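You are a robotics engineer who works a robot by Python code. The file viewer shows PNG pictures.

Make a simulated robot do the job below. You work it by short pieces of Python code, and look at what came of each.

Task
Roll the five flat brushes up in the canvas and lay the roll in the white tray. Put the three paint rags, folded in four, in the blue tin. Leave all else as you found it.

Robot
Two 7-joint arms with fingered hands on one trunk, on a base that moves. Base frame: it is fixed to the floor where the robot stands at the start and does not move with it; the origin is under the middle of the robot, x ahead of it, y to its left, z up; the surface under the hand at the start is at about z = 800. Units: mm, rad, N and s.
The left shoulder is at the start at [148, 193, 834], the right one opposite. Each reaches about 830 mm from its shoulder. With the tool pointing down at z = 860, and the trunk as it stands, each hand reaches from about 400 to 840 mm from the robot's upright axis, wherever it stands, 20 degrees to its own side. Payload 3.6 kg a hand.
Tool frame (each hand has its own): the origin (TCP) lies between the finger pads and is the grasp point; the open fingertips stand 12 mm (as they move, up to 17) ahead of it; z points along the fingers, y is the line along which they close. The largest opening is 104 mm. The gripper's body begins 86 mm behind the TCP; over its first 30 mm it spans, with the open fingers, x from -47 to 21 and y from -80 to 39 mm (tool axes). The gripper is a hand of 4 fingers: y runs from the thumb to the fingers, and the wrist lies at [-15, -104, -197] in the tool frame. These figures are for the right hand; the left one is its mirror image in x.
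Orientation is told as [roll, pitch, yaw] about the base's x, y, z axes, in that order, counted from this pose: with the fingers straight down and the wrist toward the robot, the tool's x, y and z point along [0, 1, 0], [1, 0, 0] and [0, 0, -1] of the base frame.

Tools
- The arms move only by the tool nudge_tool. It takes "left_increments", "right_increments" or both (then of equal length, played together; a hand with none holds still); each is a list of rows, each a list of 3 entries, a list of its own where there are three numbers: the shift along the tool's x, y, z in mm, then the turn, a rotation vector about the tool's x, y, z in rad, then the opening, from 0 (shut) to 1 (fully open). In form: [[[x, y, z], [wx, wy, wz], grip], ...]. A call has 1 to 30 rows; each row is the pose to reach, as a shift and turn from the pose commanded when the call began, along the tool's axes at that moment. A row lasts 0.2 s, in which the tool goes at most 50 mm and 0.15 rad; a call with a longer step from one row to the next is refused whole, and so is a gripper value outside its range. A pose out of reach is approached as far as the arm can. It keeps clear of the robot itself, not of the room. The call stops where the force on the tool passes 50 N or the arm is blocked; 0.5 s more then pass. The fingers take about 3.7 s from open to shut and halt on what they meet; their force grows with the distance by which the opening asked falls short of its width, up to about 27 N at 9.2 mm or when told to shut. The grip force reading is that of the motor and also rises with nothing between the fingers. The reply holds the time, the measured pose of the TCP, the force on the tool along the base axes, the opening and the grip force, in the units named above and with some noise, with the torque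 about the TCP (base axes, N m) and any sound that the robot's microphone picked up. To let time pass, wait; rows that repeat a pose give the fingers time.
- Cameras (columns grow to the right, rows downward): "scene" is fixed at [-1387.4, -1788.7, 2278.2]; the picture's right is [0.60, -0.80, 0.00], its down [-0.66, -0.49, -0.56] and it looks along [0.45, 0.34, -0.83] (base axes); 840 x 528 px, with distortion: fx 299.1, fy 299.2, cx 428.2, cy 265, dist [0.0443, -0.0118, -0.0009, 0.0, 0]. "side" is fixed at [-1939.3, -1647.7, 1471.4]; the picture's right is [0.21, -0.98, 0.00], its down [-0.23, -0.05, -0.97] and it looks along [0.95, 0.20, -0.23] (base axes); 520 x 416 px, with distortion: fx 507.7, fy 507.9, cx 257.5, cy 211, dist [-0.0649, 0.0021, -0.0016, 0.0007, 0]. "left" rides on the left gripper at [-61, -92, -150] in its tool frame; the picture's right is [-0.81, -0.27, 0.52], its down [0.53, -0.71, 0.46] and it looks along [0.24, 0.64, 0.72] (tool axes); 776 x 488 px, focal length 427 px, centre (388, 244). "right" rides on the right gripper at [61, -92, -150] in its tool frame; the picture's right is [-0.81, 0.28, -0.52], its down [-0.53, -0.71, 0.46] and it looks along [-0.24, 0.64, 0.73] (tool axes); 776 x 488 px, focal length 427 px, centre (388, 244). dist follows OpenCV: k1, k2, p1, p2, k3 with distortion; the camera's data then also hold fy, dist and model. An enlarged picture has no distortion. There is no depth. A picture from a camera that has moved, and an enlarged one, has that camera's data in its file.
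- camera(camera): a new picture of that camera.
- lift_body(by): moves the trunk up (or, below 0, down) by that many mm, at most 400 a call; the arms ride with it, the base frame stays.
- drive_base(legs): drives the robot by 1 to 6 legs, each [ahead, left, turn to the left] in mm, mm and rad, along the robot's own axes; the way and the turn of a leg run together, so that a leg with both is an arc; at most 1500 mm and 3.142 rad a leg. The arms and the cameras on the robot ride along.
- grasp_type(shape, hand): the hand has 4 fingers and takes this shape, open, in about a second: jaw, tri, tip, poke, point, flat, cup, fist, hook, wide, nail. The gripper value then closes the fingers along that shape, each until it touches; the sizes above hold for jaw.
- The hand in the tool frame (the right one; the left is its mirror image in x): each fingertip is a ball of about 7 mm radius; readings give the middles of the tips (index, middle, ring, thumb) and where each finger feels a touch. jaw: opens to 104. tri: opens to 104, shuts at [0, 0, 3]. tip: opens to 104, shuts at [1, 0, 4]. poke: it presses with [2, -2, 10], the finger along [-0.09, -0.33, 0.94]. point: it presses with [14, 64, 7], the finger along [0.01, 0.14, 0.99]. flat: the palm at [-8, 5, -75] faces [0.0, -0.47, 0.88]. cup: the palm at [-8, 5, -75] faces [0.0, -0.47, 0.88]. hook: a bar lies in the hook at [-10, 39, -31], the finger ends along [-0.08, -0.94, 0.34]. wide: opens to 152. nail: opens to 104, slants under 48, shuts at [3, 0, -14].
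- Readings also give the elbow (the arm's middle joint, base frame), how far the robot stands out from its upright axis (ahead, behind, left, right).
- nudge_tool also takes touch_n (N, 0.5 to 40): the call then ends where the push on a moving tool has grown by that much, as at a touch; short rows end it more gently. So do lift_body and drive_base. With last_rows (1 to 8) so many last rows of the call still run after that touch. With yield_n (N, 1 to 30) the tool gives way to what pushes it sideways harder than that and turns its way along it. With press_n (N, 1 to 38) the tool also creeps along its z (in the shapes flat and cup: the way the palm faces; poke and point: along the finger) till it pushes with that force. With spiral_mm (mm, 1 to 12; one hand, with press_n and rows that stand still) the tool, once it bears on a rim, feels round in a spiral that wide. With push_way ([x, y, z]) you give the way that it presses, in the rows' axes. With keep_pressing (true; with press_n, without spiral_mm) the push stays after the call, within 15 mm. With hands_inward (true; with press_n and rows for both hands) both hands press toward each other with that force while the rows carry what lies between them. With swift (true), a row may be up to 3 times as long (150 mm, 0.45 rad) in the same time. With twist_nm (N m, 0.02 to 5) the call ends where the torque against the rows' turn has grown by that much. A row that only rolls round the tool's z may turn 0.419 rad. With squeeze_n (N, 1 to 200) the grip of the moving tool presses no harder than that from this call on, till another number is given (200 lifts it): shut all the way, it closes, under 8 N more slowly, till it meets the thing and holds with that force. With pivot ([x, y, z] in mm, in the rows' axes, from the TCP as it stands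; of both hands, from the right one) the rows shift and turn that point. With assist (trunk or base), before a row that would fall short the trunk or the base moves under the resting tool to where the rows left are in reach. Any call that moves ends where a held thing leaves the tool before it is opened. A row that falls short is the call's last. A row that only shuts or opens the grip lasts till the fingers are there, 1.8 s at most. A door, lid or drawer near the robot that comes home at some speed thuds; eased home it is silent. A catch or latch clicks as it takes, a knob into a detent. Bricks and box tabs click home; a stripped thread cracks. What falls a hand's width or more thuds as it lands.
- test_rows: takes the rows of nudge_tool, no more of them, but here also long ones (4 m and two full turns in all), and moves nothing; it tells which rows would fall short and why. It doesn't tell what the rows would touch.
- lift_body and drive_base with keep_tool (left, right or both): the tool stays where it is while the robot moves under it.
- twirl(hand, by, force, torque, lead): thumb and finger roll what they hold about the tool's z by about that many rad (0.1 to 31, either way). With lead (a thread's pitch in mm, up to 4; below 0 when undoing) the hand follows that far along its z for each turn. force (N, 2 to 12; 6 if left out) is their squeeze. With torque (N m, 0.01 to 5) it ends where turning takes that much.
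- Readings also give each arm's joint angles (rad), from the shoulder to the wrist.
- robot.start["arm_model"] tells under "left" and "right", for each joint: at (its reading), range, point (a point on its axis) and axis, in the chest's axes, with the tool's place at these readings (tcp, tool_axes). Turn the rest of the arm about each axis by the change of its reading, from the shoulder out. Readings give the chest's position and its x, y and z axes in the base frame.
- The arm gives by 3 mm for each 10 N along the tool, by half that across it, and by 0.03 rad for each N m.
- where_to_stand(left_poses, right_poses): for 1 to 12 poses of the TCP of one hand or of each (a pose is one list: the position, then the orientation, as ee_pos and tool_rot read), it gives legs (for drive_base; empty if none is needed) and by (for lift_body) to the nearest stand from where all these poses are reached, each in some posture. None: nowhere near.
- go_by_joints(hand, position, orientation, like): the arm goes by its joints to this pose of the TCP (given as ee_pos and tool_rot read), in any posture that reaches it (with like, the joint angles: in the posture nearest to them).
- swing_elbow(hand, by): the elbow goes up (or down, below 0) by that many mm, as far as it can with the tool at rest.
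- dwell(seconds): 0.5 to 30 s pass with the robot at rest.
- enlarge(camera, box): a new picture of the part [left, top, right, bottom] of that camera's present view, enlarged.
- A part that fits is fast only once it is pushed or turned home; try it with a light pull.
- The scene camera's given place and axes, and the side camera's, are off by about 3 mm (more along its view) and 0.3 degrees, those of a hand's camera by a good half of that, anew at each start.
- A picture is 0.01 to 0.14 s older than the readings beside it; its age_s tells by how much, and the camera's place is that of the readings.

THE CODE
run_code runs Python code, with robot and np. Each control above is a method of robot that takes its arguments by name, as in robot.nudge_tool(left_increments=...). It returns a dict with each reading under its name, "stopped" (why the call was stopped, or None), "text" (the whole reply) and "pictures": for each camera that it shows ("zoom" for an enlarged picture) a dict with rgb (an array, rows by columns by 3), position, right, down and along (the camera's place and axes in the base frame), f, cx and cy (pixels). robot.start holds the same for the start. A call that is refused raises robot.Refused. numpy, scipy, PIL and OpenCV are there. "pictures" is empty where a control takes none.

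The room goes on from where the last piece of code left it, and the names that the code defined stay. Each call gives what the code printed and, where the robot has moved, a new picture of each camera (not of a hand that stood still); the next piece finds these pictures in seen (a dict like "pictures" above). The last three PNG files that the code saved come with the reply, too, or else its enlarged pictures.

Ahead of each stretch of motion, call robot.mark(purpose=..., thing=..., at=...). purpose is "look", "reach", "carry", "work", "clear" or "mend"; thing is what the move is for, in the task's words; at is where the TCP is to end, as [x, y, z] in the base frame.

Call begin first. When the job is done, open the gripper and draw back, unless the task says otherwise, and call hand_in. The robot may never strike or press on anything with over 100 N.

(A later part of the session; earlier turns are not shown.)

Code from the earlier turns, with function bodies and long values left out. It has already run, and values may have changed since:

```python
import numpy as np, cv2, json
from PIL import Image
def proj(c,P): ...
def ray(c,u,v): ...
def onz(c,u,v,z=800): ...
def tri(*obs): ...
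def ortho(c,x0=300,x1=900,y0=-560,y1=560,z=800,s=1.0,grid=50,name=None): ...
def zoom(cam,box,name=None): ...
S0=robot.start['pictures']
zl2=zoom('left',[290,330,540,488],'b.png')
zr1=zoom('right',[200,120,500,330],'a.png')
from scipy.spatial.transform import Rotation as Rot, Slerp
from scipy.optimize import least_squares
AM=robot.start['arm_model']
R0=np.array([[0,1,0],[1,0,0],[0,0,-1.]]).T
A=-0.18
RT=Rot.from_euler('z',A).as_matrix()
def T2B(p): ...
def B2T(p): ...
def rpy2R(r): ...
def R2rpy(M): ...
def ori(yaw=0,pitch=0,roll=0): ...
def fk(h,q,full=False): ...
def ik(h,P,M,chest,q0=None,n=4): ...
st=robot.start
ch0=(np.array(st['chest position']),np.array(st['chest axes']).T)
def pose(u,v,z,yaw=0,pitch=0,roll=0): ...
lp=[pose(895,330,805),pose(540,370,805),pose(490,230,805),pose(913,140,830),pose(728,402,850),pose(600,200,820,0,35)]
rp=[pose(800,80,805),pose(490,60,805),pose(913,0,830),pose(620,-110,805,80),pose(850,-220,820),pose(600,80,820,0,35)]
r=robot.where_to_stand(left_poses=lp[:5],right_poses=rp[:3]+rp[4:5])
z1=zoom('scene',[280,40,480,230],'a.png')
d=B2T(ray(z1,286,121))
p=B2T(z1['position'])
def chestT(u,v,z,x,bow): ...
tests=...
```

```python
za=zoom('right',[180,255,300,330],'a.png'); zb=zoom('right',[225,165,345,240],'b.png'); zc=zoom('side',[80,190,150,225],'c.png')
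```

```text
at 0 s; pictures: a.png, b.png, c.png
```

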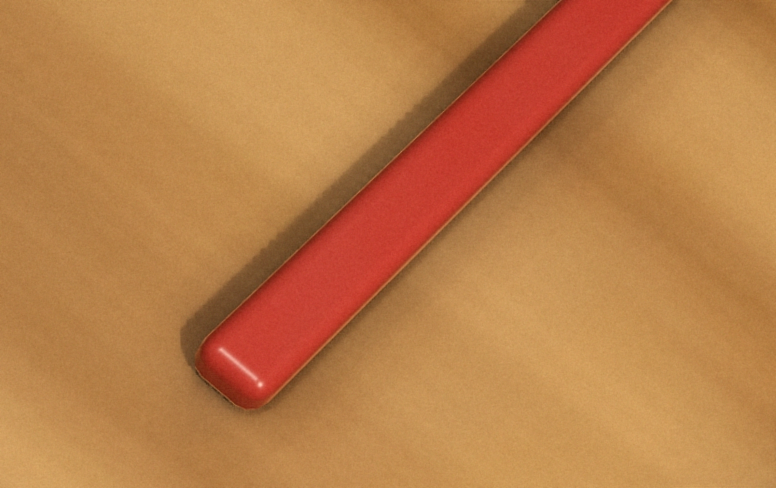

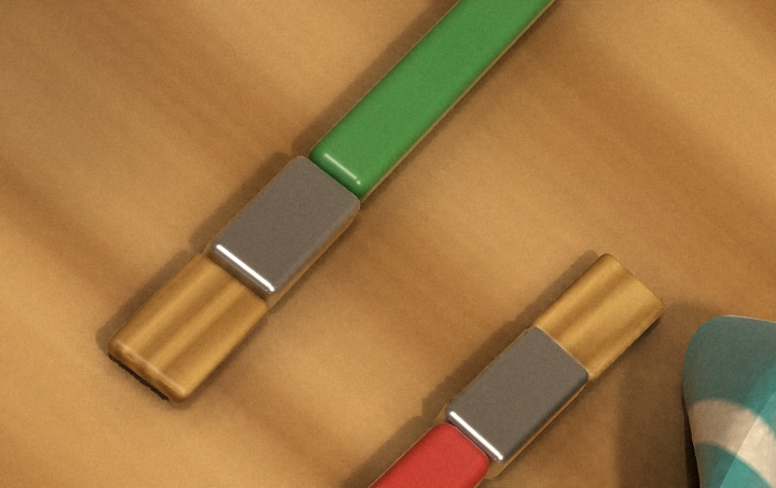

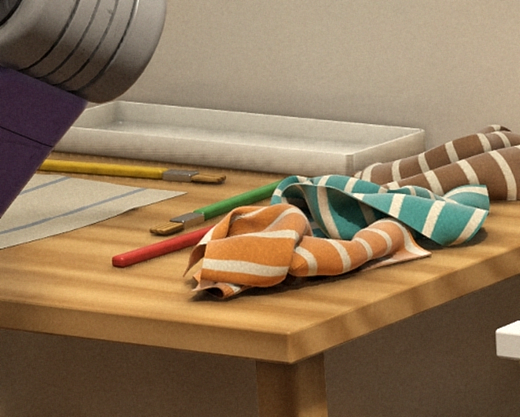

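```python
last=dict(robot.start)
def upd(r):
    for k,v in r.items():
        if k!='pictures': last[k]=v
    return r
def cur(h): return B2T(last[h+'_ee_pos']), RT.T@rpy2R(last[h+'_tool_rot'])
def eul(M): return np.degrees(R2rpy(M))[::-1]
def show(hs=('left','right')):
    if last.get('stopped'): print('STOPPED',last['stopped'])
    for h in hs:
        P,M=cur(h)
        print(h,'P',P,'ypr',eul(M),'F',B2T(last[h+'_force']),'w',last[h+'_width'],'ff',last[h+'_finger_force'],'elb',B2T(last[h+'_elbow']),'q',[round(x,2) for x in last[h+'_joint angles']])
    ex=[l for l in last['text'].split('\n') if not l.split(':')[0].strip() in KEYS0]
    if ex: print(' | '.join(ex))
KEYS0=set(robot.start.keys())
def mark(p,thing,at): robot.mark(purpose=p,thing=thing,at=[float(x) for x in T2B(at)])
def camT(c):
    c=dict(c)
    for k in ('position','right','down','along'): c[k]=B2T(c[k])
    return c
def chest(): return (B2T(last['chest position']),RT.T@np.array(last['chest axes']).T)
mark('reach','flat brushes',[693,192,976])
r=upd(robot.drive_base(legs=[[140,0,-0.178]])); show(); print(last['robot x, y, heading'])
if not r['stopped']:
    r=upd(robot.lift_body(by=400,keep_tool='both')); show()
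print(chest(),last['trunk travel left (down, up)'],last['stands out'])
```

```text
left P [695.6 194.6 976. ] ypr [0.2 0.  0. ] F [-0.3  0.4 -0.1] w 103.7 ff 0.0 elb [508.5 389.3 962. ] q [2.85, 0.7, -1.02, 1.63, 1.45, -2.01, 0.86]
right P [ 604.9 -253.1 1035.9] ypr [ 0.   0.1 -0. ] F [0.1 0.1 0.3] w 103.7 ff 0.0 elb [ 297.5 -389.  1066. ] q [0.87, 2.34, 0.74, 1.6, 2.19, -1.55, 0.51]
[141.2, -16.1, -0.177]
left P [695.5 194.4 975.2] ypr [0.1 0.1 0. ] F [-0.3 -0.2  0.1] w 103.7 ff 0.0 elb [ 405.6  429.6 1202. ] q [1.71, 0.88, -1.54, 1.85, 0.83, -1.15, 1.12]
right P [ 605.  -253.2 1035.3] ypr [ 0.   0.1 -0. ] F [ 0.2 -0.2 -0.1] w 103.7 ff 0.1 elb [ 314.9 -434.6 1379. ] q [-0.25, 2.15, 0.32, 2.21, 1.01, -0.71, 1.36]
(array([ 171.7,   13.5, 1254. ]), array([[ 0.9, -0. ,  0.3],
       [ 0. ,  1. ,  0. ],
       [-0.3,  0. ,  0.9]])) [-475.0, 61.0] [630.0, 260.0, 480.0, 530.0]
at 8 s; pictures: scene, right, left, side
```

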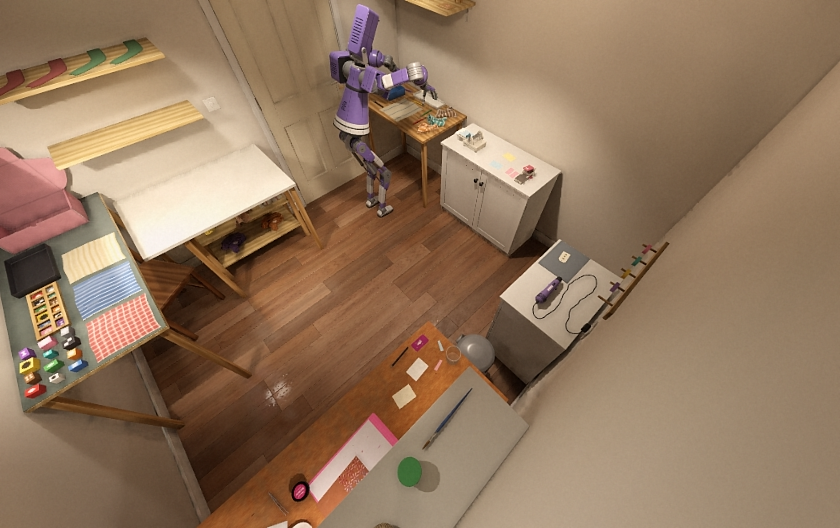

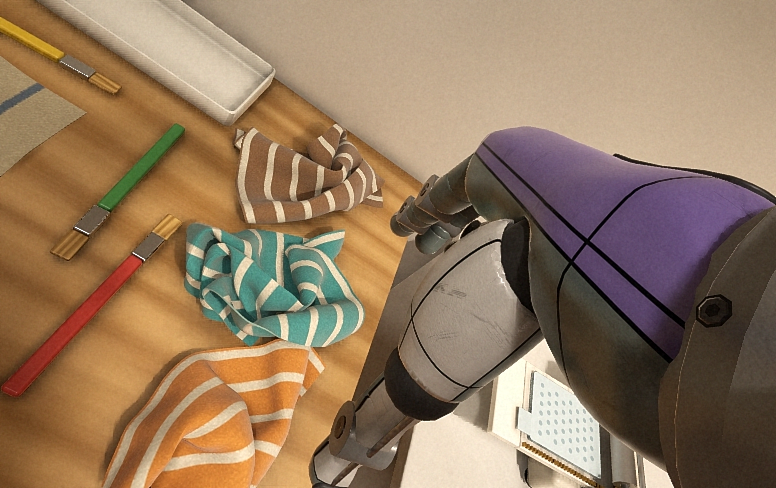

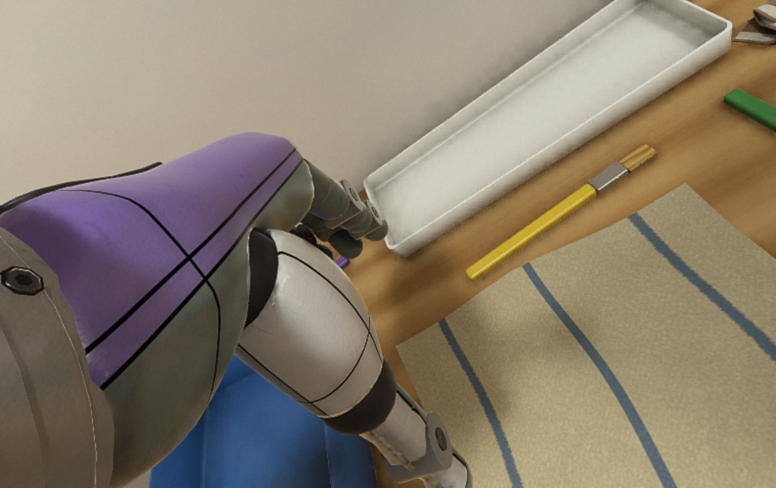

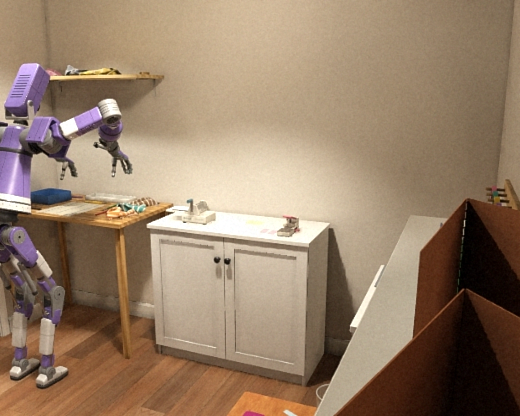

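```python
def grab():
    return {k:camT(robot.camera(camera=k)['pictures'][k]) for k in ('left','right')}
def zT(cam,box,name=None): return camT(zoom(cam,box,name))
def zat(cam,P,half,name=None):
    "enlarge around a table-frame point, half = half width in mm"
    c=camT(robot.camera(camera=cam)['pictures'][cam]); uv,z=proj(c,P); H,W=c['rgb'].shape[:2]
    hw=max(half*c['f']/z,W/12.5); hh=hw*H/W
    hw=min(hw,W/2); hh=min(hh,H/2)
    cx=np.clip(uv[0],hw,W-hw); cy=np.clip(uv[1],hh,H-hh)
    return zT(cam,[cx-hw,cy-hh,cx+hw,cy+hh],name)
C1=grab()
zs=zT('scene',[362,70,482,145],'a.png')
a=ortho(zs,x0=430,x1=1000,y0=-360,y1=580,z=804,s=1.1)
b=ortho(C1['left'],x0=430,x1=1000,y0=-360,y1=580,z=804,s=1.1); c=ortho(C1['right'],x0=430,x1=1000,y0=-360,y1=580,z=804,s=1.1)
Image.fromarray(a).save('b.png')
m=b.copy(); m[:,int((580-60)*1.1):]=c[:,int((580-60)*1.1):]
Image.fromarray(m).save('c.png')
LT,RTc=camT(S0['left']),camT(S0['right'])
print('yellow end',tri((C1['left'],471,273),(LT,518,92),(RTc,166,11)))
print('yellow tip',tri((C1['left'],653,151),(C1['right'],119,89),(RTc,287,105)))
print('green end',tri((C1['left'],729,96),(C1['right'],180,127),(camT(zr1),338,44)))
print('green tip',tri((C1['right'],61,254),(camT(zr1),149,238)))
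print('red end',tri((C1['right'],10,391),(camT(zr1),74,446)))
print('red tip',tri((C1['right'],175,218),(camT(zr1),324,204)))
print('black',onz(camT(zl2),672,138,805),onz(camT(zl2),400,214,805),onz(camT(zl2),92,307,805))
print('canvas',tri((C1['left'],686,183),(LT,719,9),(C1['right'],85,111),(RTc,266,120)),tri((C1['left'],396,346),(LT,447,148)))
print(onz(LT,529,450,801),onz(LT,598,421,801),onz(LT,753,388,801),onz(RTc,8,281,801))
```

```text
yellow end (array([806.1, 180.7, 803.6]), [np.float64(0.6510329591135466), np.float64(0.4929840242608511), np.float64(0.32209389722528664)])
yellow tip (array([820.5,   6.1, 805.2]), [np.float64(4.347370877391115), np.float64(3.4604027053513797), np.float64(1.4432062963055214)])
green end (array([825.4, -58.8, 804.5]), [np.float64(2.2541584946800084), np.float64(1.0306066896062818), np.float64(1.314230936009395)])
green tip (array([654.8, -66.9, 796.8]), [np.float64(0.3417921368151114), np.float64(0.34179213681505827)])
red end (array([ 556.6, -108.2,  802.9]), [np.float64(0.5598493866407732), np.float64(0.5598493866406714)])
red tip (array([ 732.7, -113.9,  802.1]), [np.float64(0.3792143096722377), np.float64(0.37921430967220754)])
black [531.3 276.8 805. ] [532.9 351.7 805. ] [533.1 454.  805. ]
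canvas (array([780. ,   7.9, 801.4]), [np.float64(1.0914573359501651), np.float64(1.9752057716751652), np.float64(2.196518649194914), np.float64(0.8950953825282779)]) (array([781.4, 269.7, 803.2]), [np.float64(0.06334707682286954), np.float64(0.06334707682273984)])
[480.  277.9 801. ] [487.3 228.9 801. ] [485.  142.5 801. ] [480.4  16.1 801. ]
at 8 s; pictures: a.png, b.png, c.png
```

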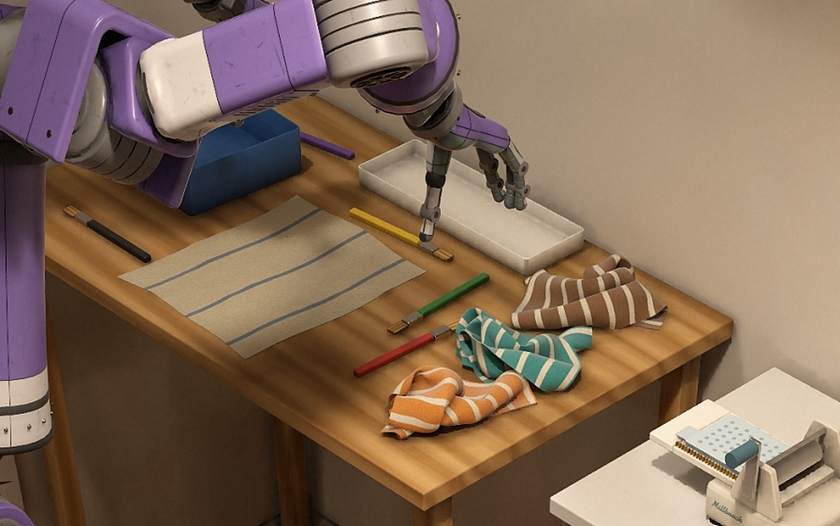

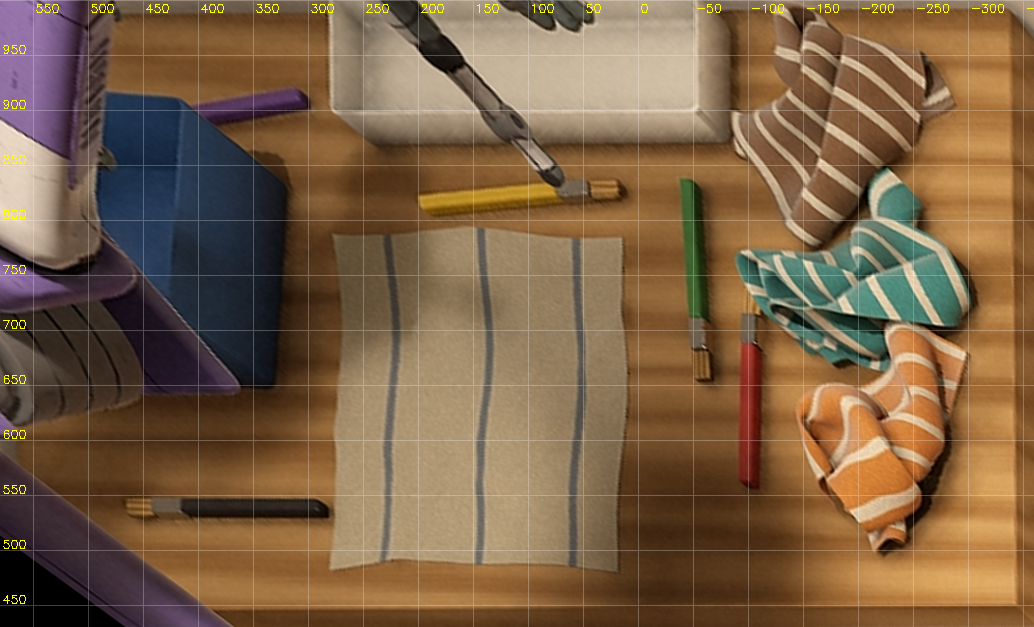

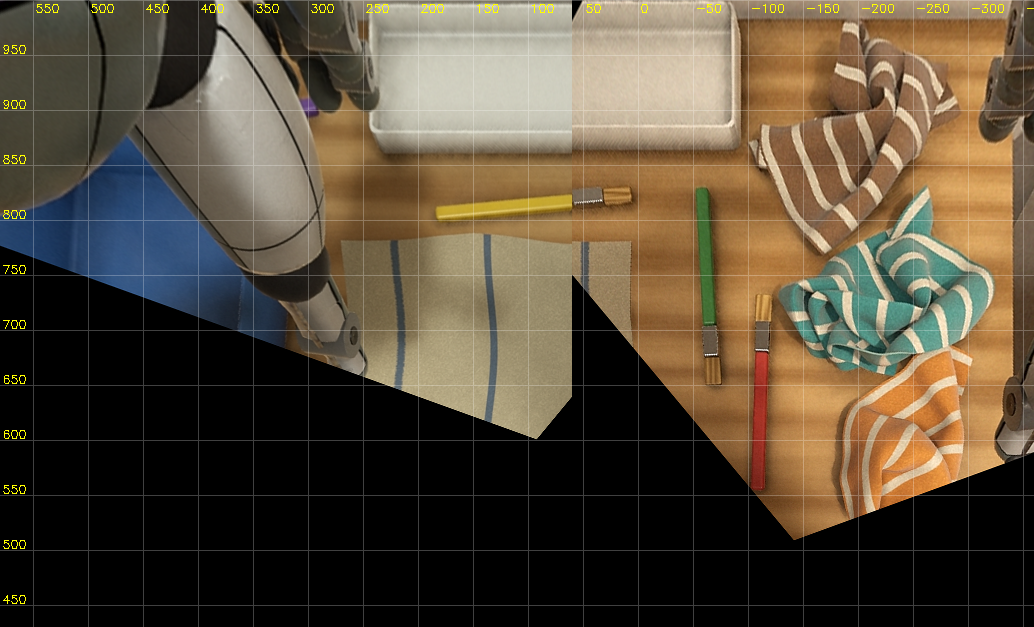

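```python
# refine scene camera orientation with points known from the hand cameras
obs=[((425,272),(780,7.9,801)),((297,194),(781.4,269.7,801)),((118,276),(480,277.9,801)),((245,359),(480.4,16.1,801)),((356,373),(556.6,-108.2,804)),((352,211),(806,180.7,804)),((149,258),(531.3,276.8,804)),((486,277),(826,-58.8,804))]
def rotcam(c,w):
    c=dict(c); M=Rot.from_rotvec(w).as_matrix()
    for k in ('right','down','along'): c[k]=M@c[k]
    return c
f=lambda w: np.r_[np.concatenate([proj(rotcam(zs,w),P)[0]-np.array(uv) for uv,P in obs]),w*100]
rr=least_squares(f,np.zeros(3)); WSC=rr.x; print(np.degrees(WSC)*10,rr.fun)
def zsc(box,name=None): return rotcam(zT('scene',box,name),WSC)
def scene_at(P,half=200,name=None): return rotcam(zat('scene',P,half,name),WSC)
from scipy.interpolate import PchipInterpolator
def curve(h,wps,start=None):
    P0,M0=start if start is not None else cur(h); g0=GR[h]
    Ps=[P0];Ms=[M0];Gs=[g0]
    for w in wps:
        Ps.append(np.array(w[0],float)); Ms.append(w[1] if len(w)>1 and w[1] is not None else Ms[-1]); Gs.append(w[2] if len(w)>2 and w[2] is not None else Gs[-1])
    rv=np.array([Rot.from_matrix(M@Ms[0].T).as_rotvec() for M in Ms])
    Ps=np.array(Ps)
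    seg=[max(np.linalg.norm(Ps[i+1]-Ps[i]),320*np.linalg.norm(rv[i+1]-rv[i]),1.0) for i in range(len(Ps)-1)]
    seg=np.array(seg)**0.8
    s=np.r_[0,np.cumsum(seg)]; s/=s[-1]
    F=PchipInterpolator(s,np.c_[Ps,rv,Gs])
    def at(t):
        x=F(np.clip(t,0,1)); return x[:3],Rot.from_rotvec(x[3:6]).as_matrix()@Ms[0],float(np.clip(x[6],0,1))
    return at
def torows(h,poses):
    P0,M0=cur(h)
    return [[[float(x) for x in M0.T@(P-P0)],[float(x) for x in Rot.from_matrix(M0.T@M).as_rotvec()],float(g)] for P,M,g in poses]
def plan(step=42,astep=.135,nmin=1,ease=.5,**hw):
    cs={h:curve(h,w) for h,w in hw.items() if w}
    for n in range(nmin,200):
        t=np.arange(n+1)/n; t=(1-ease)*t+ease*(t*t*(3-2*t)); ok=True; out={}
        for h,c in cs.items():
            ps=[c(x) for x in t]; out[h]=ps[1:]
            for a,b in zip(ps[:-1],ps[1:]):
                if np.linalg.norm(a[0]-b[0])>step or Rot.from_matrix(a[1].T@b[1]).magnitude()>astep: ok=False;break
            if not ok: break
        if ok: return out
GR={'left':1.0,'right':1.0}
def play(ps,test=False,**kw):
    n=len(next(iter(ps.values())))
    if test:
        idx=np.unique(np.round(np.linspace(0,n-1,min(n,30))).astype(int))
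        r=robot.test_rows(**{h+'_increments':torows(h,[p[i] for i in idx]) for h,p in ps.items()}); print(n,'rows:',r['text']); return r
    k=int(np.ceil(n/30)); m=int(np.ceil(n/k))
    for i in range(0,n,m):
        r=upd(robot.nudge_tool(**{h+'_increments':torows(h,p[i:i+m]) for h,p in ps.items()},**kw))
        for h,p in ps.items(): GR[h]=p[i:i+m][-1][2]
        if r['stopped']: print('STOP:',r['stopped']); break
    return r
def go(left=None,right=None,step=42,astep=.135,nmin=1,ease=.5,test=False,**kw):
    return play(plan(step,astep,nmin,ease,left=left,right=right),test,**kw)
def rel(left=None,right=None,**kw):
    "rows as (table-frame shift, grip)"
    a={}
    for h,rows in (('left',left),('right',right)):
        if rows:
            M=cur(h)[1]; a[h+'_increments']=[[[float(x) for x in M.T@np.array(d,float)],[0,0,0],float(g)] for d,g in rows]; GR[h]=rows[-1][1]
    r=upd(robot.nudge_tool(**a,**kw))
    if r['stopped']: print('STOP:',r['stopped'])
    return r
def tips(h):
    P,M=cur(h); return P+np.array(last[h+'_fingertips'])@M.T
wl=[([570,330,900],ori(0),.4),([532,365,835],ori(-.6),.24)]
wr=[([630,-150,920],ori(65),.4),([644,-111,835],ori(88.1),.24)]
r=go(wl,wr,test=True)
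```

```text
[-0.8  0.6 -0.2] [ 1.3 -0.1 -0.9  1.7 -2.1 -0.8  0.3 -1.7  0.9 -0.5  1.2  1.  -1.8  0.9  1.2 -0.3 -0.1  0.1 -0. ]
15 rows: right hand would fall short: row 14, 15 (row 14: joint 1, 2 at its end (1 is at the shoulder); short by 5.0 mm and 0.017 rad; another posture of the arm reaches the last pose; with assist the robot looks for a place from which the rows are in reach)
left fingertips at the last pose, as now bent (base frame): [[644.0, 247.0, 833.0], [649.0, 264.0, 832.0], [653.0, 280.0, 836.0], [531.0, 275.0, 834.0]]
right fingertips at the last pose, as now bent (base frame): [[620.0, -166.0, 833.0], [637.0, -169.0, 832.0], [653.0, -172.0, 836.0], [601.0, -282.0, 834.0]]
at 8 s; pictures: scene, side
```

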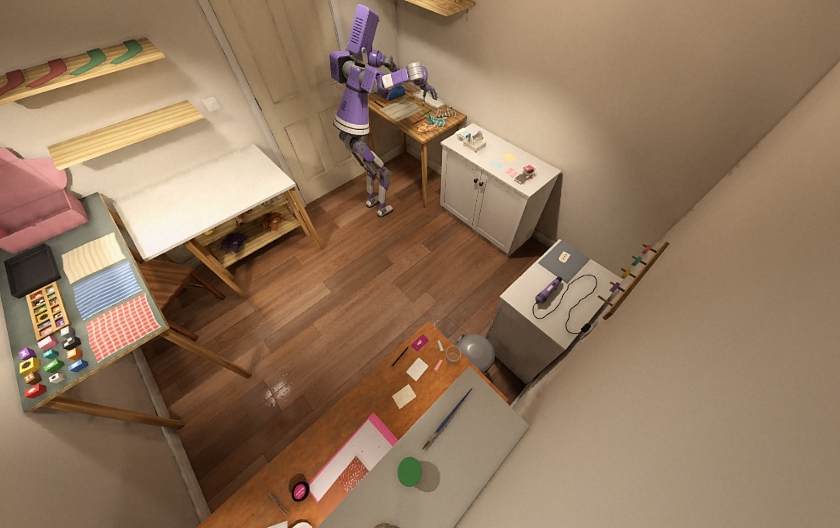

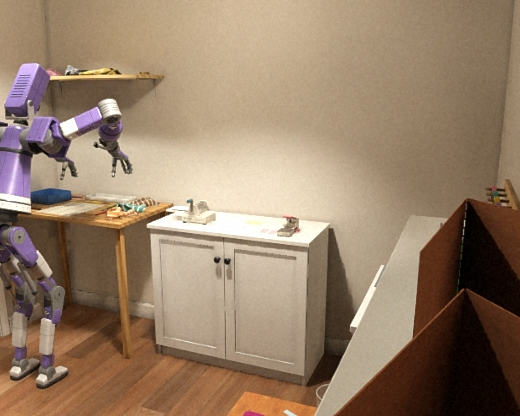

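```python
q,e,mg=ik('right',np.array([644,-111,905.]),ori(88.1),chest(),q0=np.array([0.6,0.9,-0.9,1.8,-1.7,0.9,2.2]),n=1); print(q,e,mg)
def joints(h,P,M,like):
    return upd(robot.go_by_joints(hand=h,position=[float(x) for x in T2B(P)],orientation=[float(x) for x in R2rpy(RT@M)],like=[float(x) for x in like]))
mark('reach','flat brushes',[644,-111,835])
upd(robot.grasp_type(shape='nail',hand='left')); upd(robot.grasp_type(shape='nail',hand='right'))
r=joints('right',[644,-111,905],ori(88.1),q); show()
if not r['stopped']:
    r=go([([570,330,900],ori(0),.3),([532,365,830],ori(-.6),.24)],[([644,-111,865],ori(88.1),.3),([644,-111,830],ori(88.1),.24)]); show()
print(last['left_fingertips'],last['right_fingertips'])
```

```text
[ 1.4  0.7 -1.1  1.4 -1.4  1.2  2.1] 0.03427504013814884 0.8468484155271407
left P [695.8 194.3 976.5] ypr [0.1 0.  0. ] F [ 0.2 -0.2  0.4] w 97.7 ff 0.0 elb [ 405.8  428.6 1204. ] q [1.71, 0.88, -1.54, 1.85, 0.83, -1.15, 1.12]
right P [ 644.4 -111.5  905.2] ypr [87.9  0.1  0.1] F [-0.  -0.3  0.1] w 104.0 ff 0.2 elb [ 409.1 -365.7 1123. ] q [1.35, 0.72, -1.15, 1.44, -1.45, 1.16, 2.12]
left P [531.1 365.5 829.3] ypr [-0.4  0.   0. ] F [-0.2  0.1  0.1] w 24.6 ff 0.1 elb [ 240.2  512.3 1205. ] q [1.25, 1.45, -1.66, 2.02, 0.3, -0.58, 1.32]
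right P [ 644.2 -109.8  829.9] ypr [88.4  0.   0.1] F [-0.3 -0.1  0.3] w 25.6 ff 0.1 elb [ 406.1 -343.8 1092. ] q [1.24, 0.64, -1.17, 1.27, -1.46, 1.08, 1.96]
left joints allow a turn about the tool's z of: [0.175, -2.269] | right joints allow a turn about the tool's z of: [0.698, -1.222]
[[-2.9, 19.2, -13.7], [9.8, -3.9, -47.3], [25.2, -7.4, -55.0], [-3.0, -19.7, -14.6]] [[2.4, 18.4, -14.8], [-8.0, -3.9, -46.7], [-25.4, -7.5, -55.0], [2.2, -21.1, -15.0]]
at 17 s; pictures: scene, right, left, side
```

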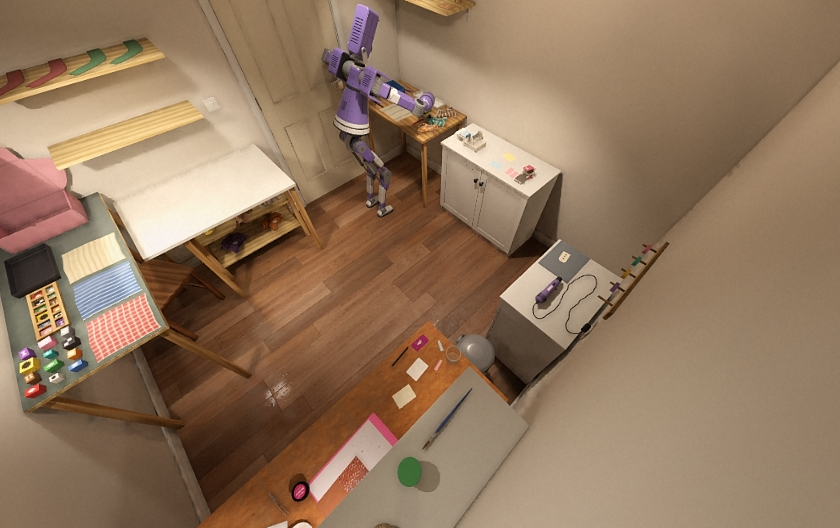

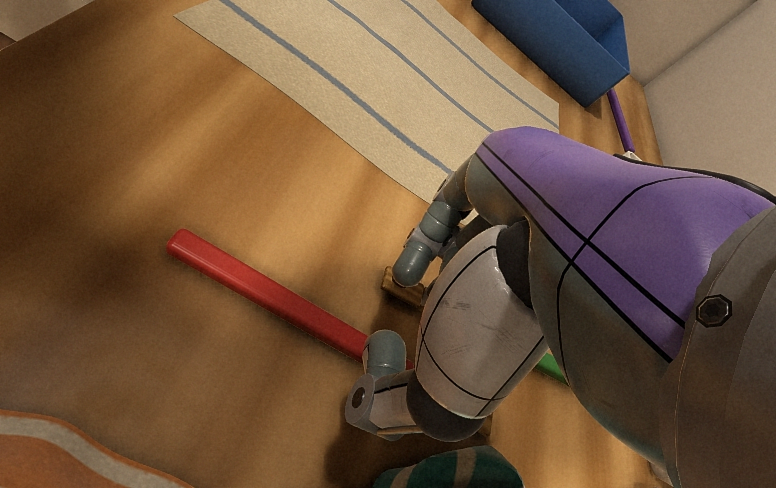

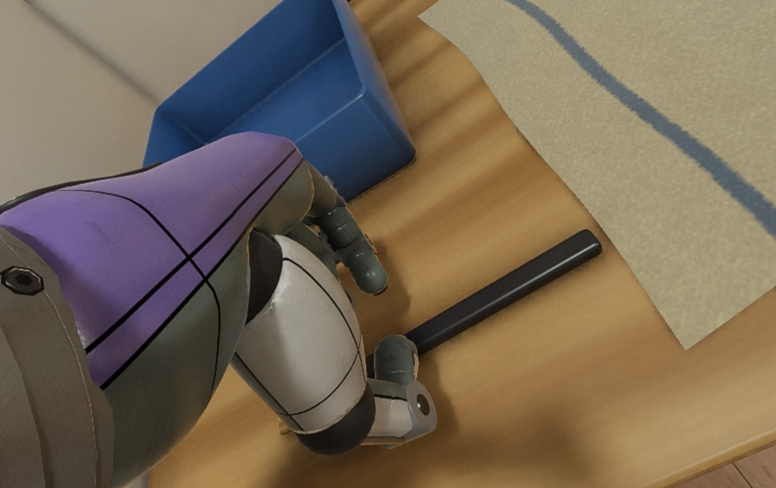

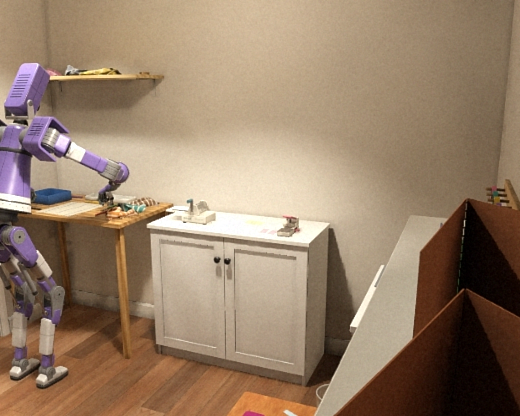

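```python
def near(h,half=110,z=804,s=2.5,ctr=None,grid=20,c=None):
    P=cur(h)[0] if ctr is None else ctr
    c=c or camT(seen[h]); x0,x1,y0,y1=int(P[0]-half),int(P[0]+half),int(P[1]-half),int(P[1]+half)
    im=ortho(c,x0,x1,y0,y1,z=z,s=s,grid=grid)
    for t in tips(h)[[0,3]]:
        cv2.circle(im,(int((y1-t[1])*s),int((x1-t[0])*s)),int(7*s),(0,255,255),1)
    return im
def save(name,*ims):
    H=max(i.shape[0] for i in ims)
    Image.fromarray(np.hstack([np.pad(i,((0,H-i.shape[0]),(0,4),(0,0))) for i in ims])).save(name)
save('a.png',near('left'),near('right'))
print(tips('left'),tips('right'))
```

```text
[[550.3 362.5 843. ]
 [527.3 375.3 876.6]
 [523.9 390.7 884.3]
 [511.4 362.6 843.9]] [[ 642.3  -91.3  844.7]
 [ 652.1 -113.9  876.6]
 [ 669.4 -118.   884.8]
 [ 641.4 -130.8  844.9]]
at 17 s; pictures: a.png
```

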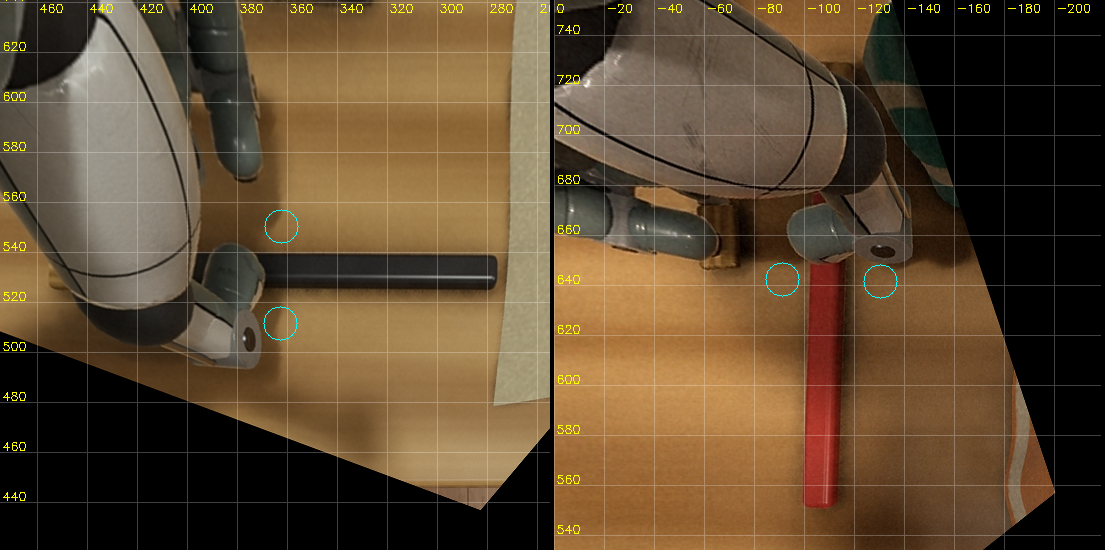

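```python
mark('reach','flat brushes',[532.5,367,793])
go([([532.6,368,798.5],ori(-.3))],[([644.5,-108.2,798],ori(88.3))],step=15); show()
Z=[0,0,0]
rel([(Z,.24)]*3,[(Z,.24)]*3,press_n=3); show(); print(tips('left')[[0,3]],tips('right')[[0,3]])
rel([(Z,0)]*2,[(Z,0)]*2,press_n=3,squeeze_n=5); show(); print(tips('left')[[0,3]],tips('right')[[0,3]])
```

```text
left P [533.1 367.7 799.1] ypr [-0.4  0.   0. ] F [-0.2 -0.   0.4] w 26.5 ff 0.0 elb [ 254.4  506.7 1192. ] q [1.24, 1.38, -1.74, 1.93, 0.18, -0.54, 1.44]
right P [ 644.9 -108.7  797.8] ypr [88.4  0.   0.1] F [ 0.2 -0.5  0.3] w 25.6 ff 0.1 elb [ 406.6 -329.5 1080. ] q [1.21, 0.59, -1.17, 1.16, -1.46, 1.04, 1.87]
left joints allow a turn about the tool's z of: [0.349, -2.443] | right joints allow a turn about the tool's z of: [0.698, -0.873]
left P [533.4 367.  796.3] ypr [-0.4  0.   0. ] F [ 0.  -0.1  0.4] w 26.5 ff 0.1 elb [ 255.6  505.9 1190. ] q [1.24, 1.37, -1.73, 1.92, 0.17, -0.54, 1.45]
right P [ 644.9 -108.5  794.9] ypr [88.4  0.   0.1] F [ 0.2 -0.4  0.7] w 25.8 ff 0.1 elb [ 406.4 -328.6 1079. ] q [1.2, 0.58, -1.17, 1.15, -1.45, 1.04, 1.87]
left_mean force: [0.0, -0.03, 0.34] | right_mean force: [0.07, -0.03, 0.38] | right_touch: [[-3.3, 36.4, -16.0], -, -, -] | left joints allow a turn about the tool's z of: [0.349, -2.443] | right joints allow a turn about the tool's z of: [0.698, -0.873]
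[[553.  363.8 810.2]
 [513.7 364.2 810.9]] [[ 643.1  -90.   809.7]
 [ 642.2 -129.5  809.9]]
left P [533.6 366.9 795.6] ypr [-0.4 -0.1  0. ] F [0.1 0.2 3.1] w 7.8 ff 4.9 elb [ 256.5  506.1 1189. ] q [1.23, 1.37, -1.73, 1.92, 0.17, -0.54, 1.45]
right P [ 644.7 -108.4  793.5] ypr [88.3 -0.1  0.1] F [ 1.1 -1.   3.4] w 7.8 ff 4.8 elb [ 406.2 -327.6 1078. ] q [1.2, 0.58, -1.17, 1.15, -1.45, 1.04, 1.86]
left_mean force: [0.19, -0.05, 3.04] | left_touch: [[-1.5, 5.5, -10.3], -, -, [-0.7, -7.1, -11.3]] | right_mean force: [0.38, -0.68, 3.29] | right_touch: [[1.7, 4.7, -11.0], -, -, [2.2, -7.1, -15.9]] | left joints allow a turn about the tool's z of: [0.349, -2.443] | right joints allow a turn about the tool's z of: [0.698, -0.873]
[[543.9 363.3 810.4]
 [520.9 364.4 811.1]] [[ 641.3  -98.4  807.8]
 [ 641.9 -121.6  809. ]]
at 21 s; pictures: scene, right, left, side
```

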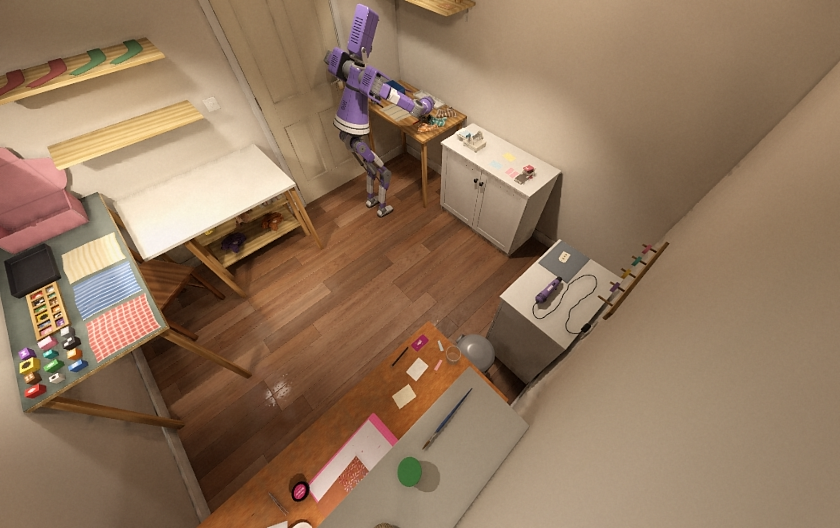

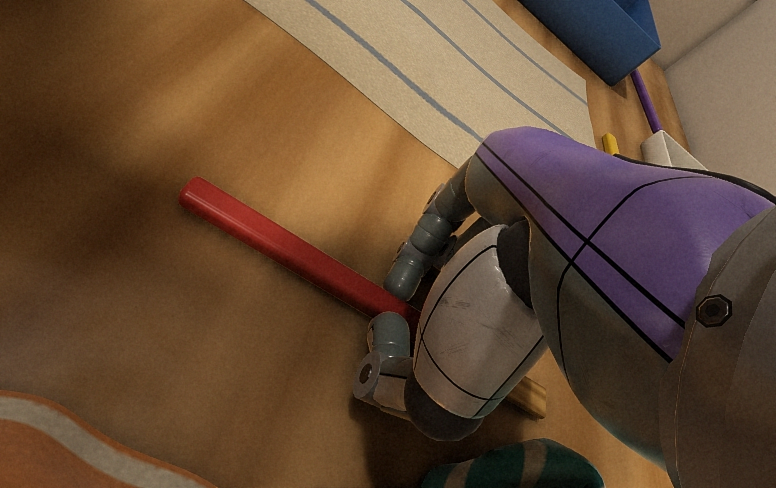

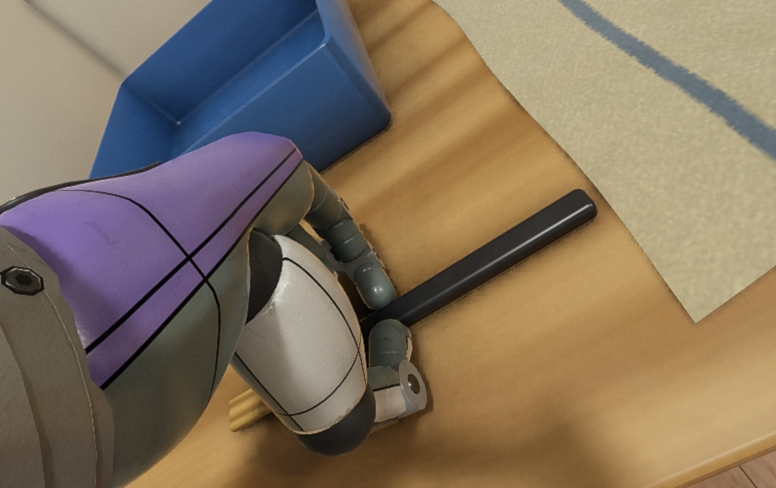

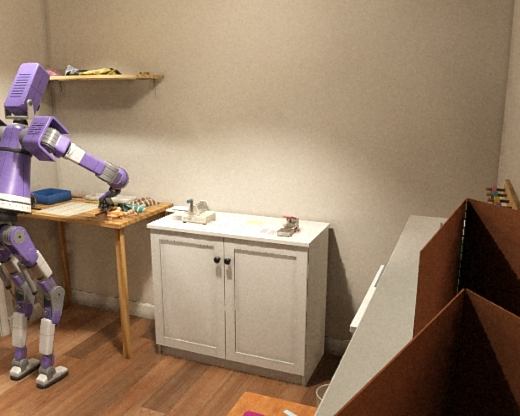

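```python
mark('carry','flat brushes',[594,148,800])
wl=[([533.6,366,822],ori(-.4)),([560,270,842],ori(0)),([594,148,825],ori(0)),([594,148,806],ori(0))]
wr=[([644.7,-108.4,822],ori(88.3)),([630,-90,860],ori(60)),([600,-75,870],ori(20))]
go(wl,wr,step=30,astep=.12); show()
save('a.png',near('left',z=cur('left')[0][2]+9),near('right',z=cur('right')[0][2]+11))
```

```text
left P [593.6 148.3 812.8] ypr [-0.1  0.1  0. ] F [ 0.2  0.1 -0.2] w 7.6 ff 5.2 elb [ 383.4  412.3 1114. ] q [1.32, 0.81, -1.67, 1.95, 0.29, -1.14, 1.51]
right P [605.2 -78.1 869.3] ypr [26.6 -0.5  0.1] F [ 0.1 -0.1 -0.3] w 7.4 ff 5.2 elb [ 264.6 -214.1  946. ] q [0.49, 0.13, -0.23, 1.99, -2.85, 1.45, 3.01]
left_touch: [[-0.7, 5.3, -10.7], -, -, [-0.3, -7.0, -12.0]] | right_touch: [[2.7, 5.0, -12.7], -, -, [2.7, -6.5, -14.4]] | right hand out of reach, approached as far as the arm can: row 16 (row 16: joint 5, 7 at its end (1 is at the shoulder); short by 4.0 mm and 0.07 rad) | left joints allow a turn about the tool's z of: [1.047, -1.92] | right joints allow a turn about the tool's z of: [0.0, -6.283]
at 25 s; pictures: scene, right, left, side, a.png
```

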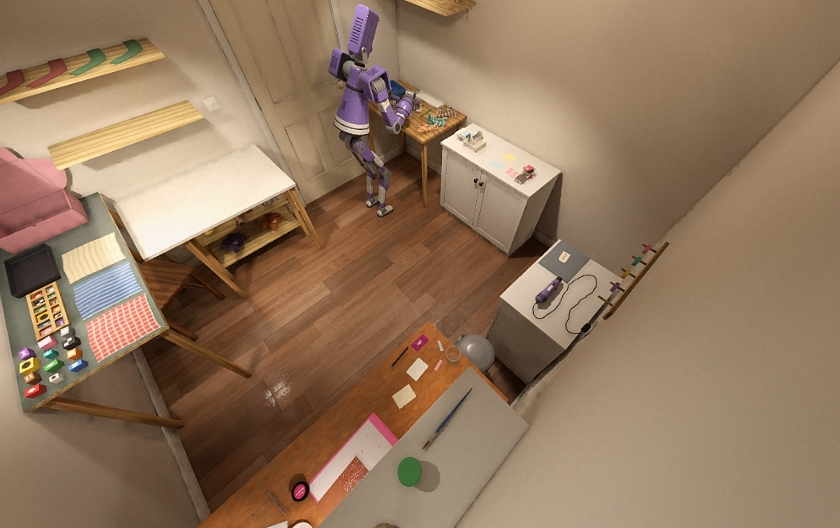

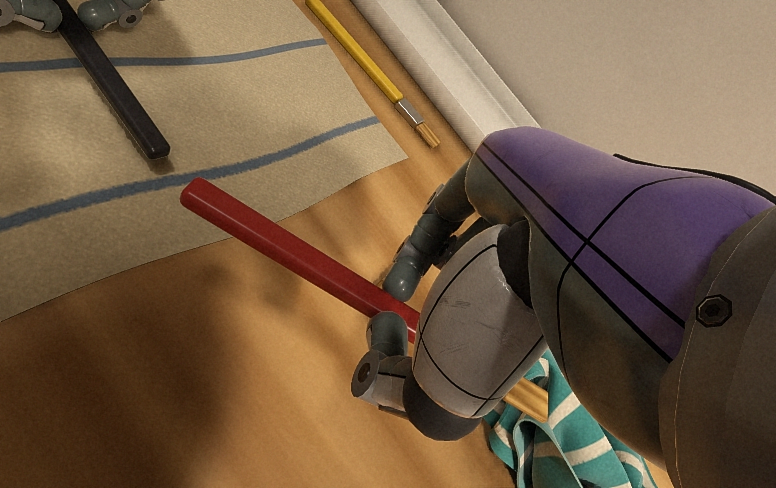

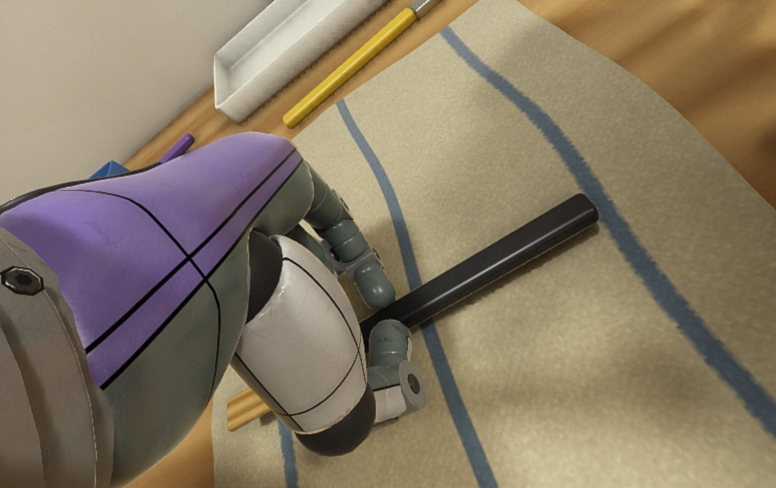

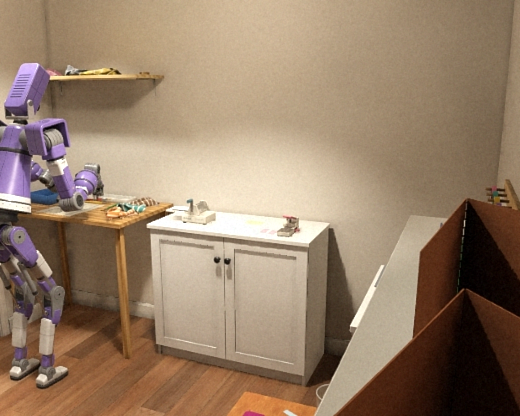

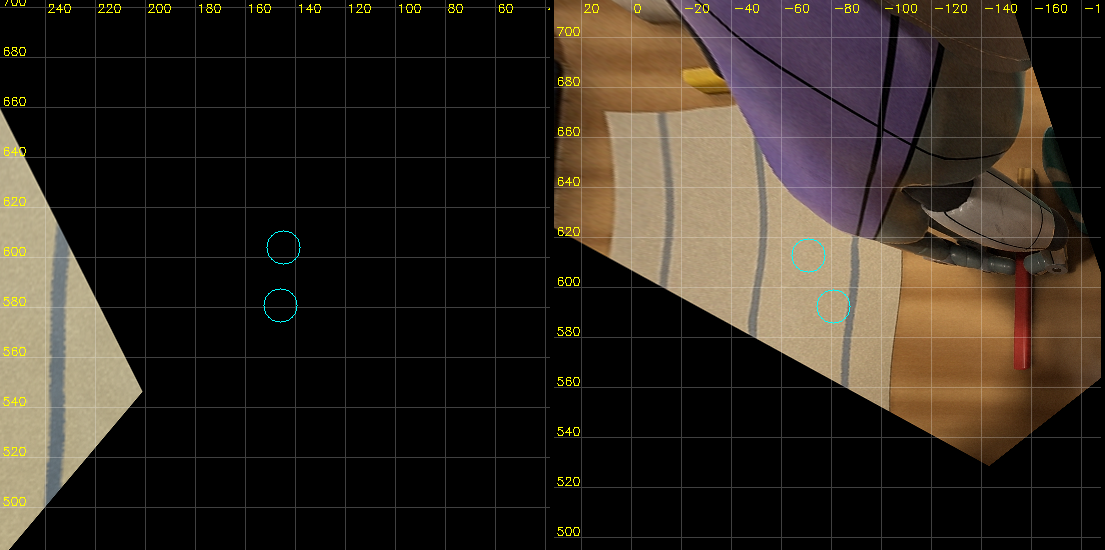

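```python
def pic(h): return camT(robot.camera(camera=h)['pictures'][h])
def near(h,half=110,z=804,s=2.5,ctr=None,grid=20,c=None):
    P=cur(h)[0] if ctr is None else ctr
    c=c or pic(h); x0,x1,y0,y1=int(P[0]-half),int(P[0]+half),int(P[1]-half),int(P[1]+half)
    im=ortho(c,x0,x1,y0,y1,z=z,s=s,grid=grid)
    for t in tips(h)[[0,3]]:
        cv2.circle(im,(int((y1-t[1])*s),int((x1-t[0])*s)),int(7*s),(0,255,255),1)
    return im
go([([594.5,148,798],ori(0))],step=8); show(['left'])
mark('clear','flat brushes',[640,330,930])
rel([(Z,.22)]); 
go([([594.5,148,830],ori(0)),([610,230,900],ori(0)),([650,330,940],ori(0),.24)],[([615,-75,930],ori(30))]); show()
q0=np.array(last['right_joint angles'])
q1,e,mg=ik('right',np.array([590,60,930.]),ori(0),chest(),q0=np.array([1,.5,-1.4,1.8,.3,-1.1,1.3]),n=1); print(q1,e,mg)
ch=chest()
for t in np.linspace(0,1,9):
    p,m,pts=fk('right',q0+(q1-q0)*t,True); print(ch[1]@p+ch[0], (ch[1]@m)[:,0].round(2), ch[1]@pts[3]+ch[0])
```

```text
left P [594.5 148.3 797.8] ypr [-0.1  0.1  0. ] F [-0.3  0.   0.2] w 7.6 ff 4.8 elb [ 382.1  408.  1106. ] q [1.29, 0.79, -1.67, 1.91, 0.26, -1.11, 1.52]
left_touch: [[-1.1, 4.7, -10.2], -, -, [-1.9, -7.3, -11.1]] | right_touch: [[2.6, 4.5, -12.7], -, -, [3.2, -6.9, -13.8]] | left joints allow a turn about the tool's z of: [1.047, -2.094]
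left P [649.1 329.  939.5] ypr [-0.1  0.1  0. ] F [ 0.  -0.1 -0.1] w 24.6 ff 0.0 elb [ 308.5  494.2 1211. ] q [1.61, 1.25, -1.56, 1.9, 0.87, -0.86, 0.91]
right P [615.  -75.  929.5] ypr [29.7  0.1 -0.2] F [ 0.  -0.1 -0.3] w 7.1 ff 4.8 elb [ 307.  -212.5  960. ] q [0.64, 0.13, -0.23, 2.04, -2.8, 1.65, 3.01]
right_touch: [[3.1, 3.8, -11.9], -, -, [3.3, -8.4, -14.6]] | left joints allow a turn about the tool's z of: [3.142, -2.443] | right joints allow a turn about the tool's z of: [0.0, -6.283]
[ 1.7  0.3 -1.8  1.9  0.7 -1.5  1.8] 0.006014404656442531 0.5096851460910157
[614.7 -75.4 929.4] [-0.5  0.9 -0. ] [ 307.  -212.6  959.6]
[ 618.3   75.5 1029.3] [-0.8  0.5  0. ] [ 343.9 -213.1  977.4]
[ 558.4  175.4 1137.5] [-1.   0.2 -0. ] [ 377.2 -214.1  999.4]
[ 502.4  216.9 1226.5] [-1.   0.   0.1] [ 406.8 -215.8 1024.9]
[ 495.2  235.1 1273.3] [-1.  -0.1  0.3] [ 432.4 -218.3 1053.3]
[ 532.7  255.7 1253.5] [-0.8  0.1  0.6] [ 453.8 -221.7 1084.2]
[ 580.9  258.4 1159.6] [-0.6  0.4  0.7] [ 471.  -226.1 1117.1]
[ 605.7  197.8 1027.3] [-0.3  0.8  0.5] [ 483.8 -231.6 1151.6]
[590.  60. 930.] [-0.  1. -0.] [ 492.  -238.1 1187.3]
at 30 s; pictures: scene, right, left, side
```

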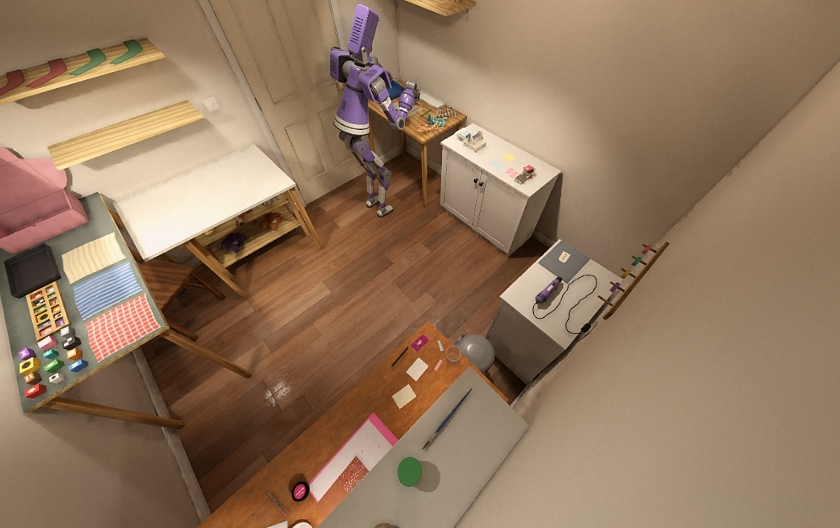

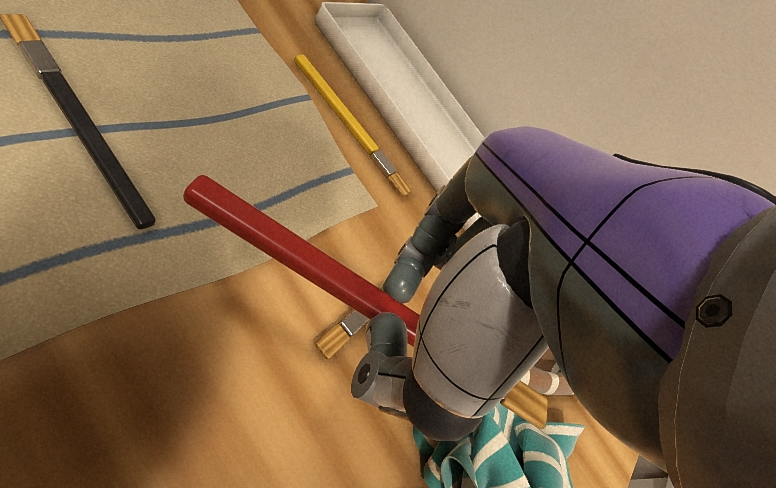

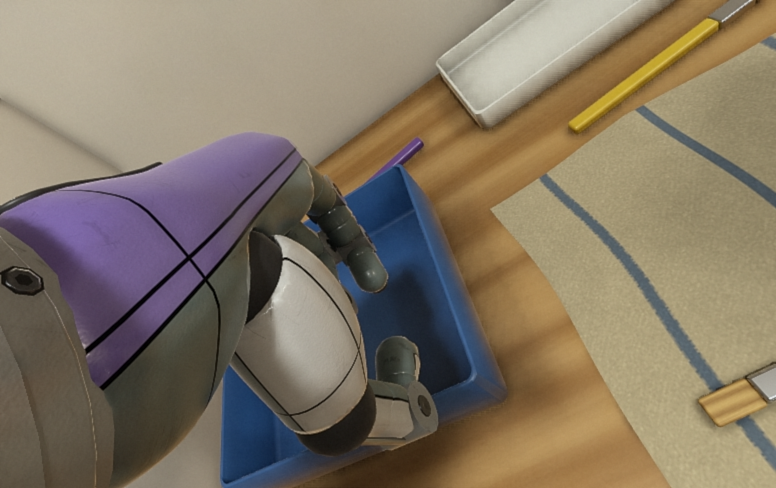

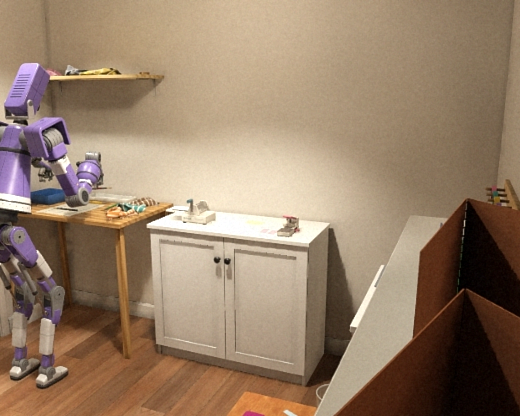

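```python
mark('carry','flat brushes',[579,141,808])
try:
    r=joints('right',[600,-30,930],ori(0),[1.0,.5,-1.3,1.9,.3,-1.3,1.2]); show()
except robot.Refused as e: print('refused',e)
```

```text
refused it found no way there; nothing moved
at 30 s; pictures: scene, side
```

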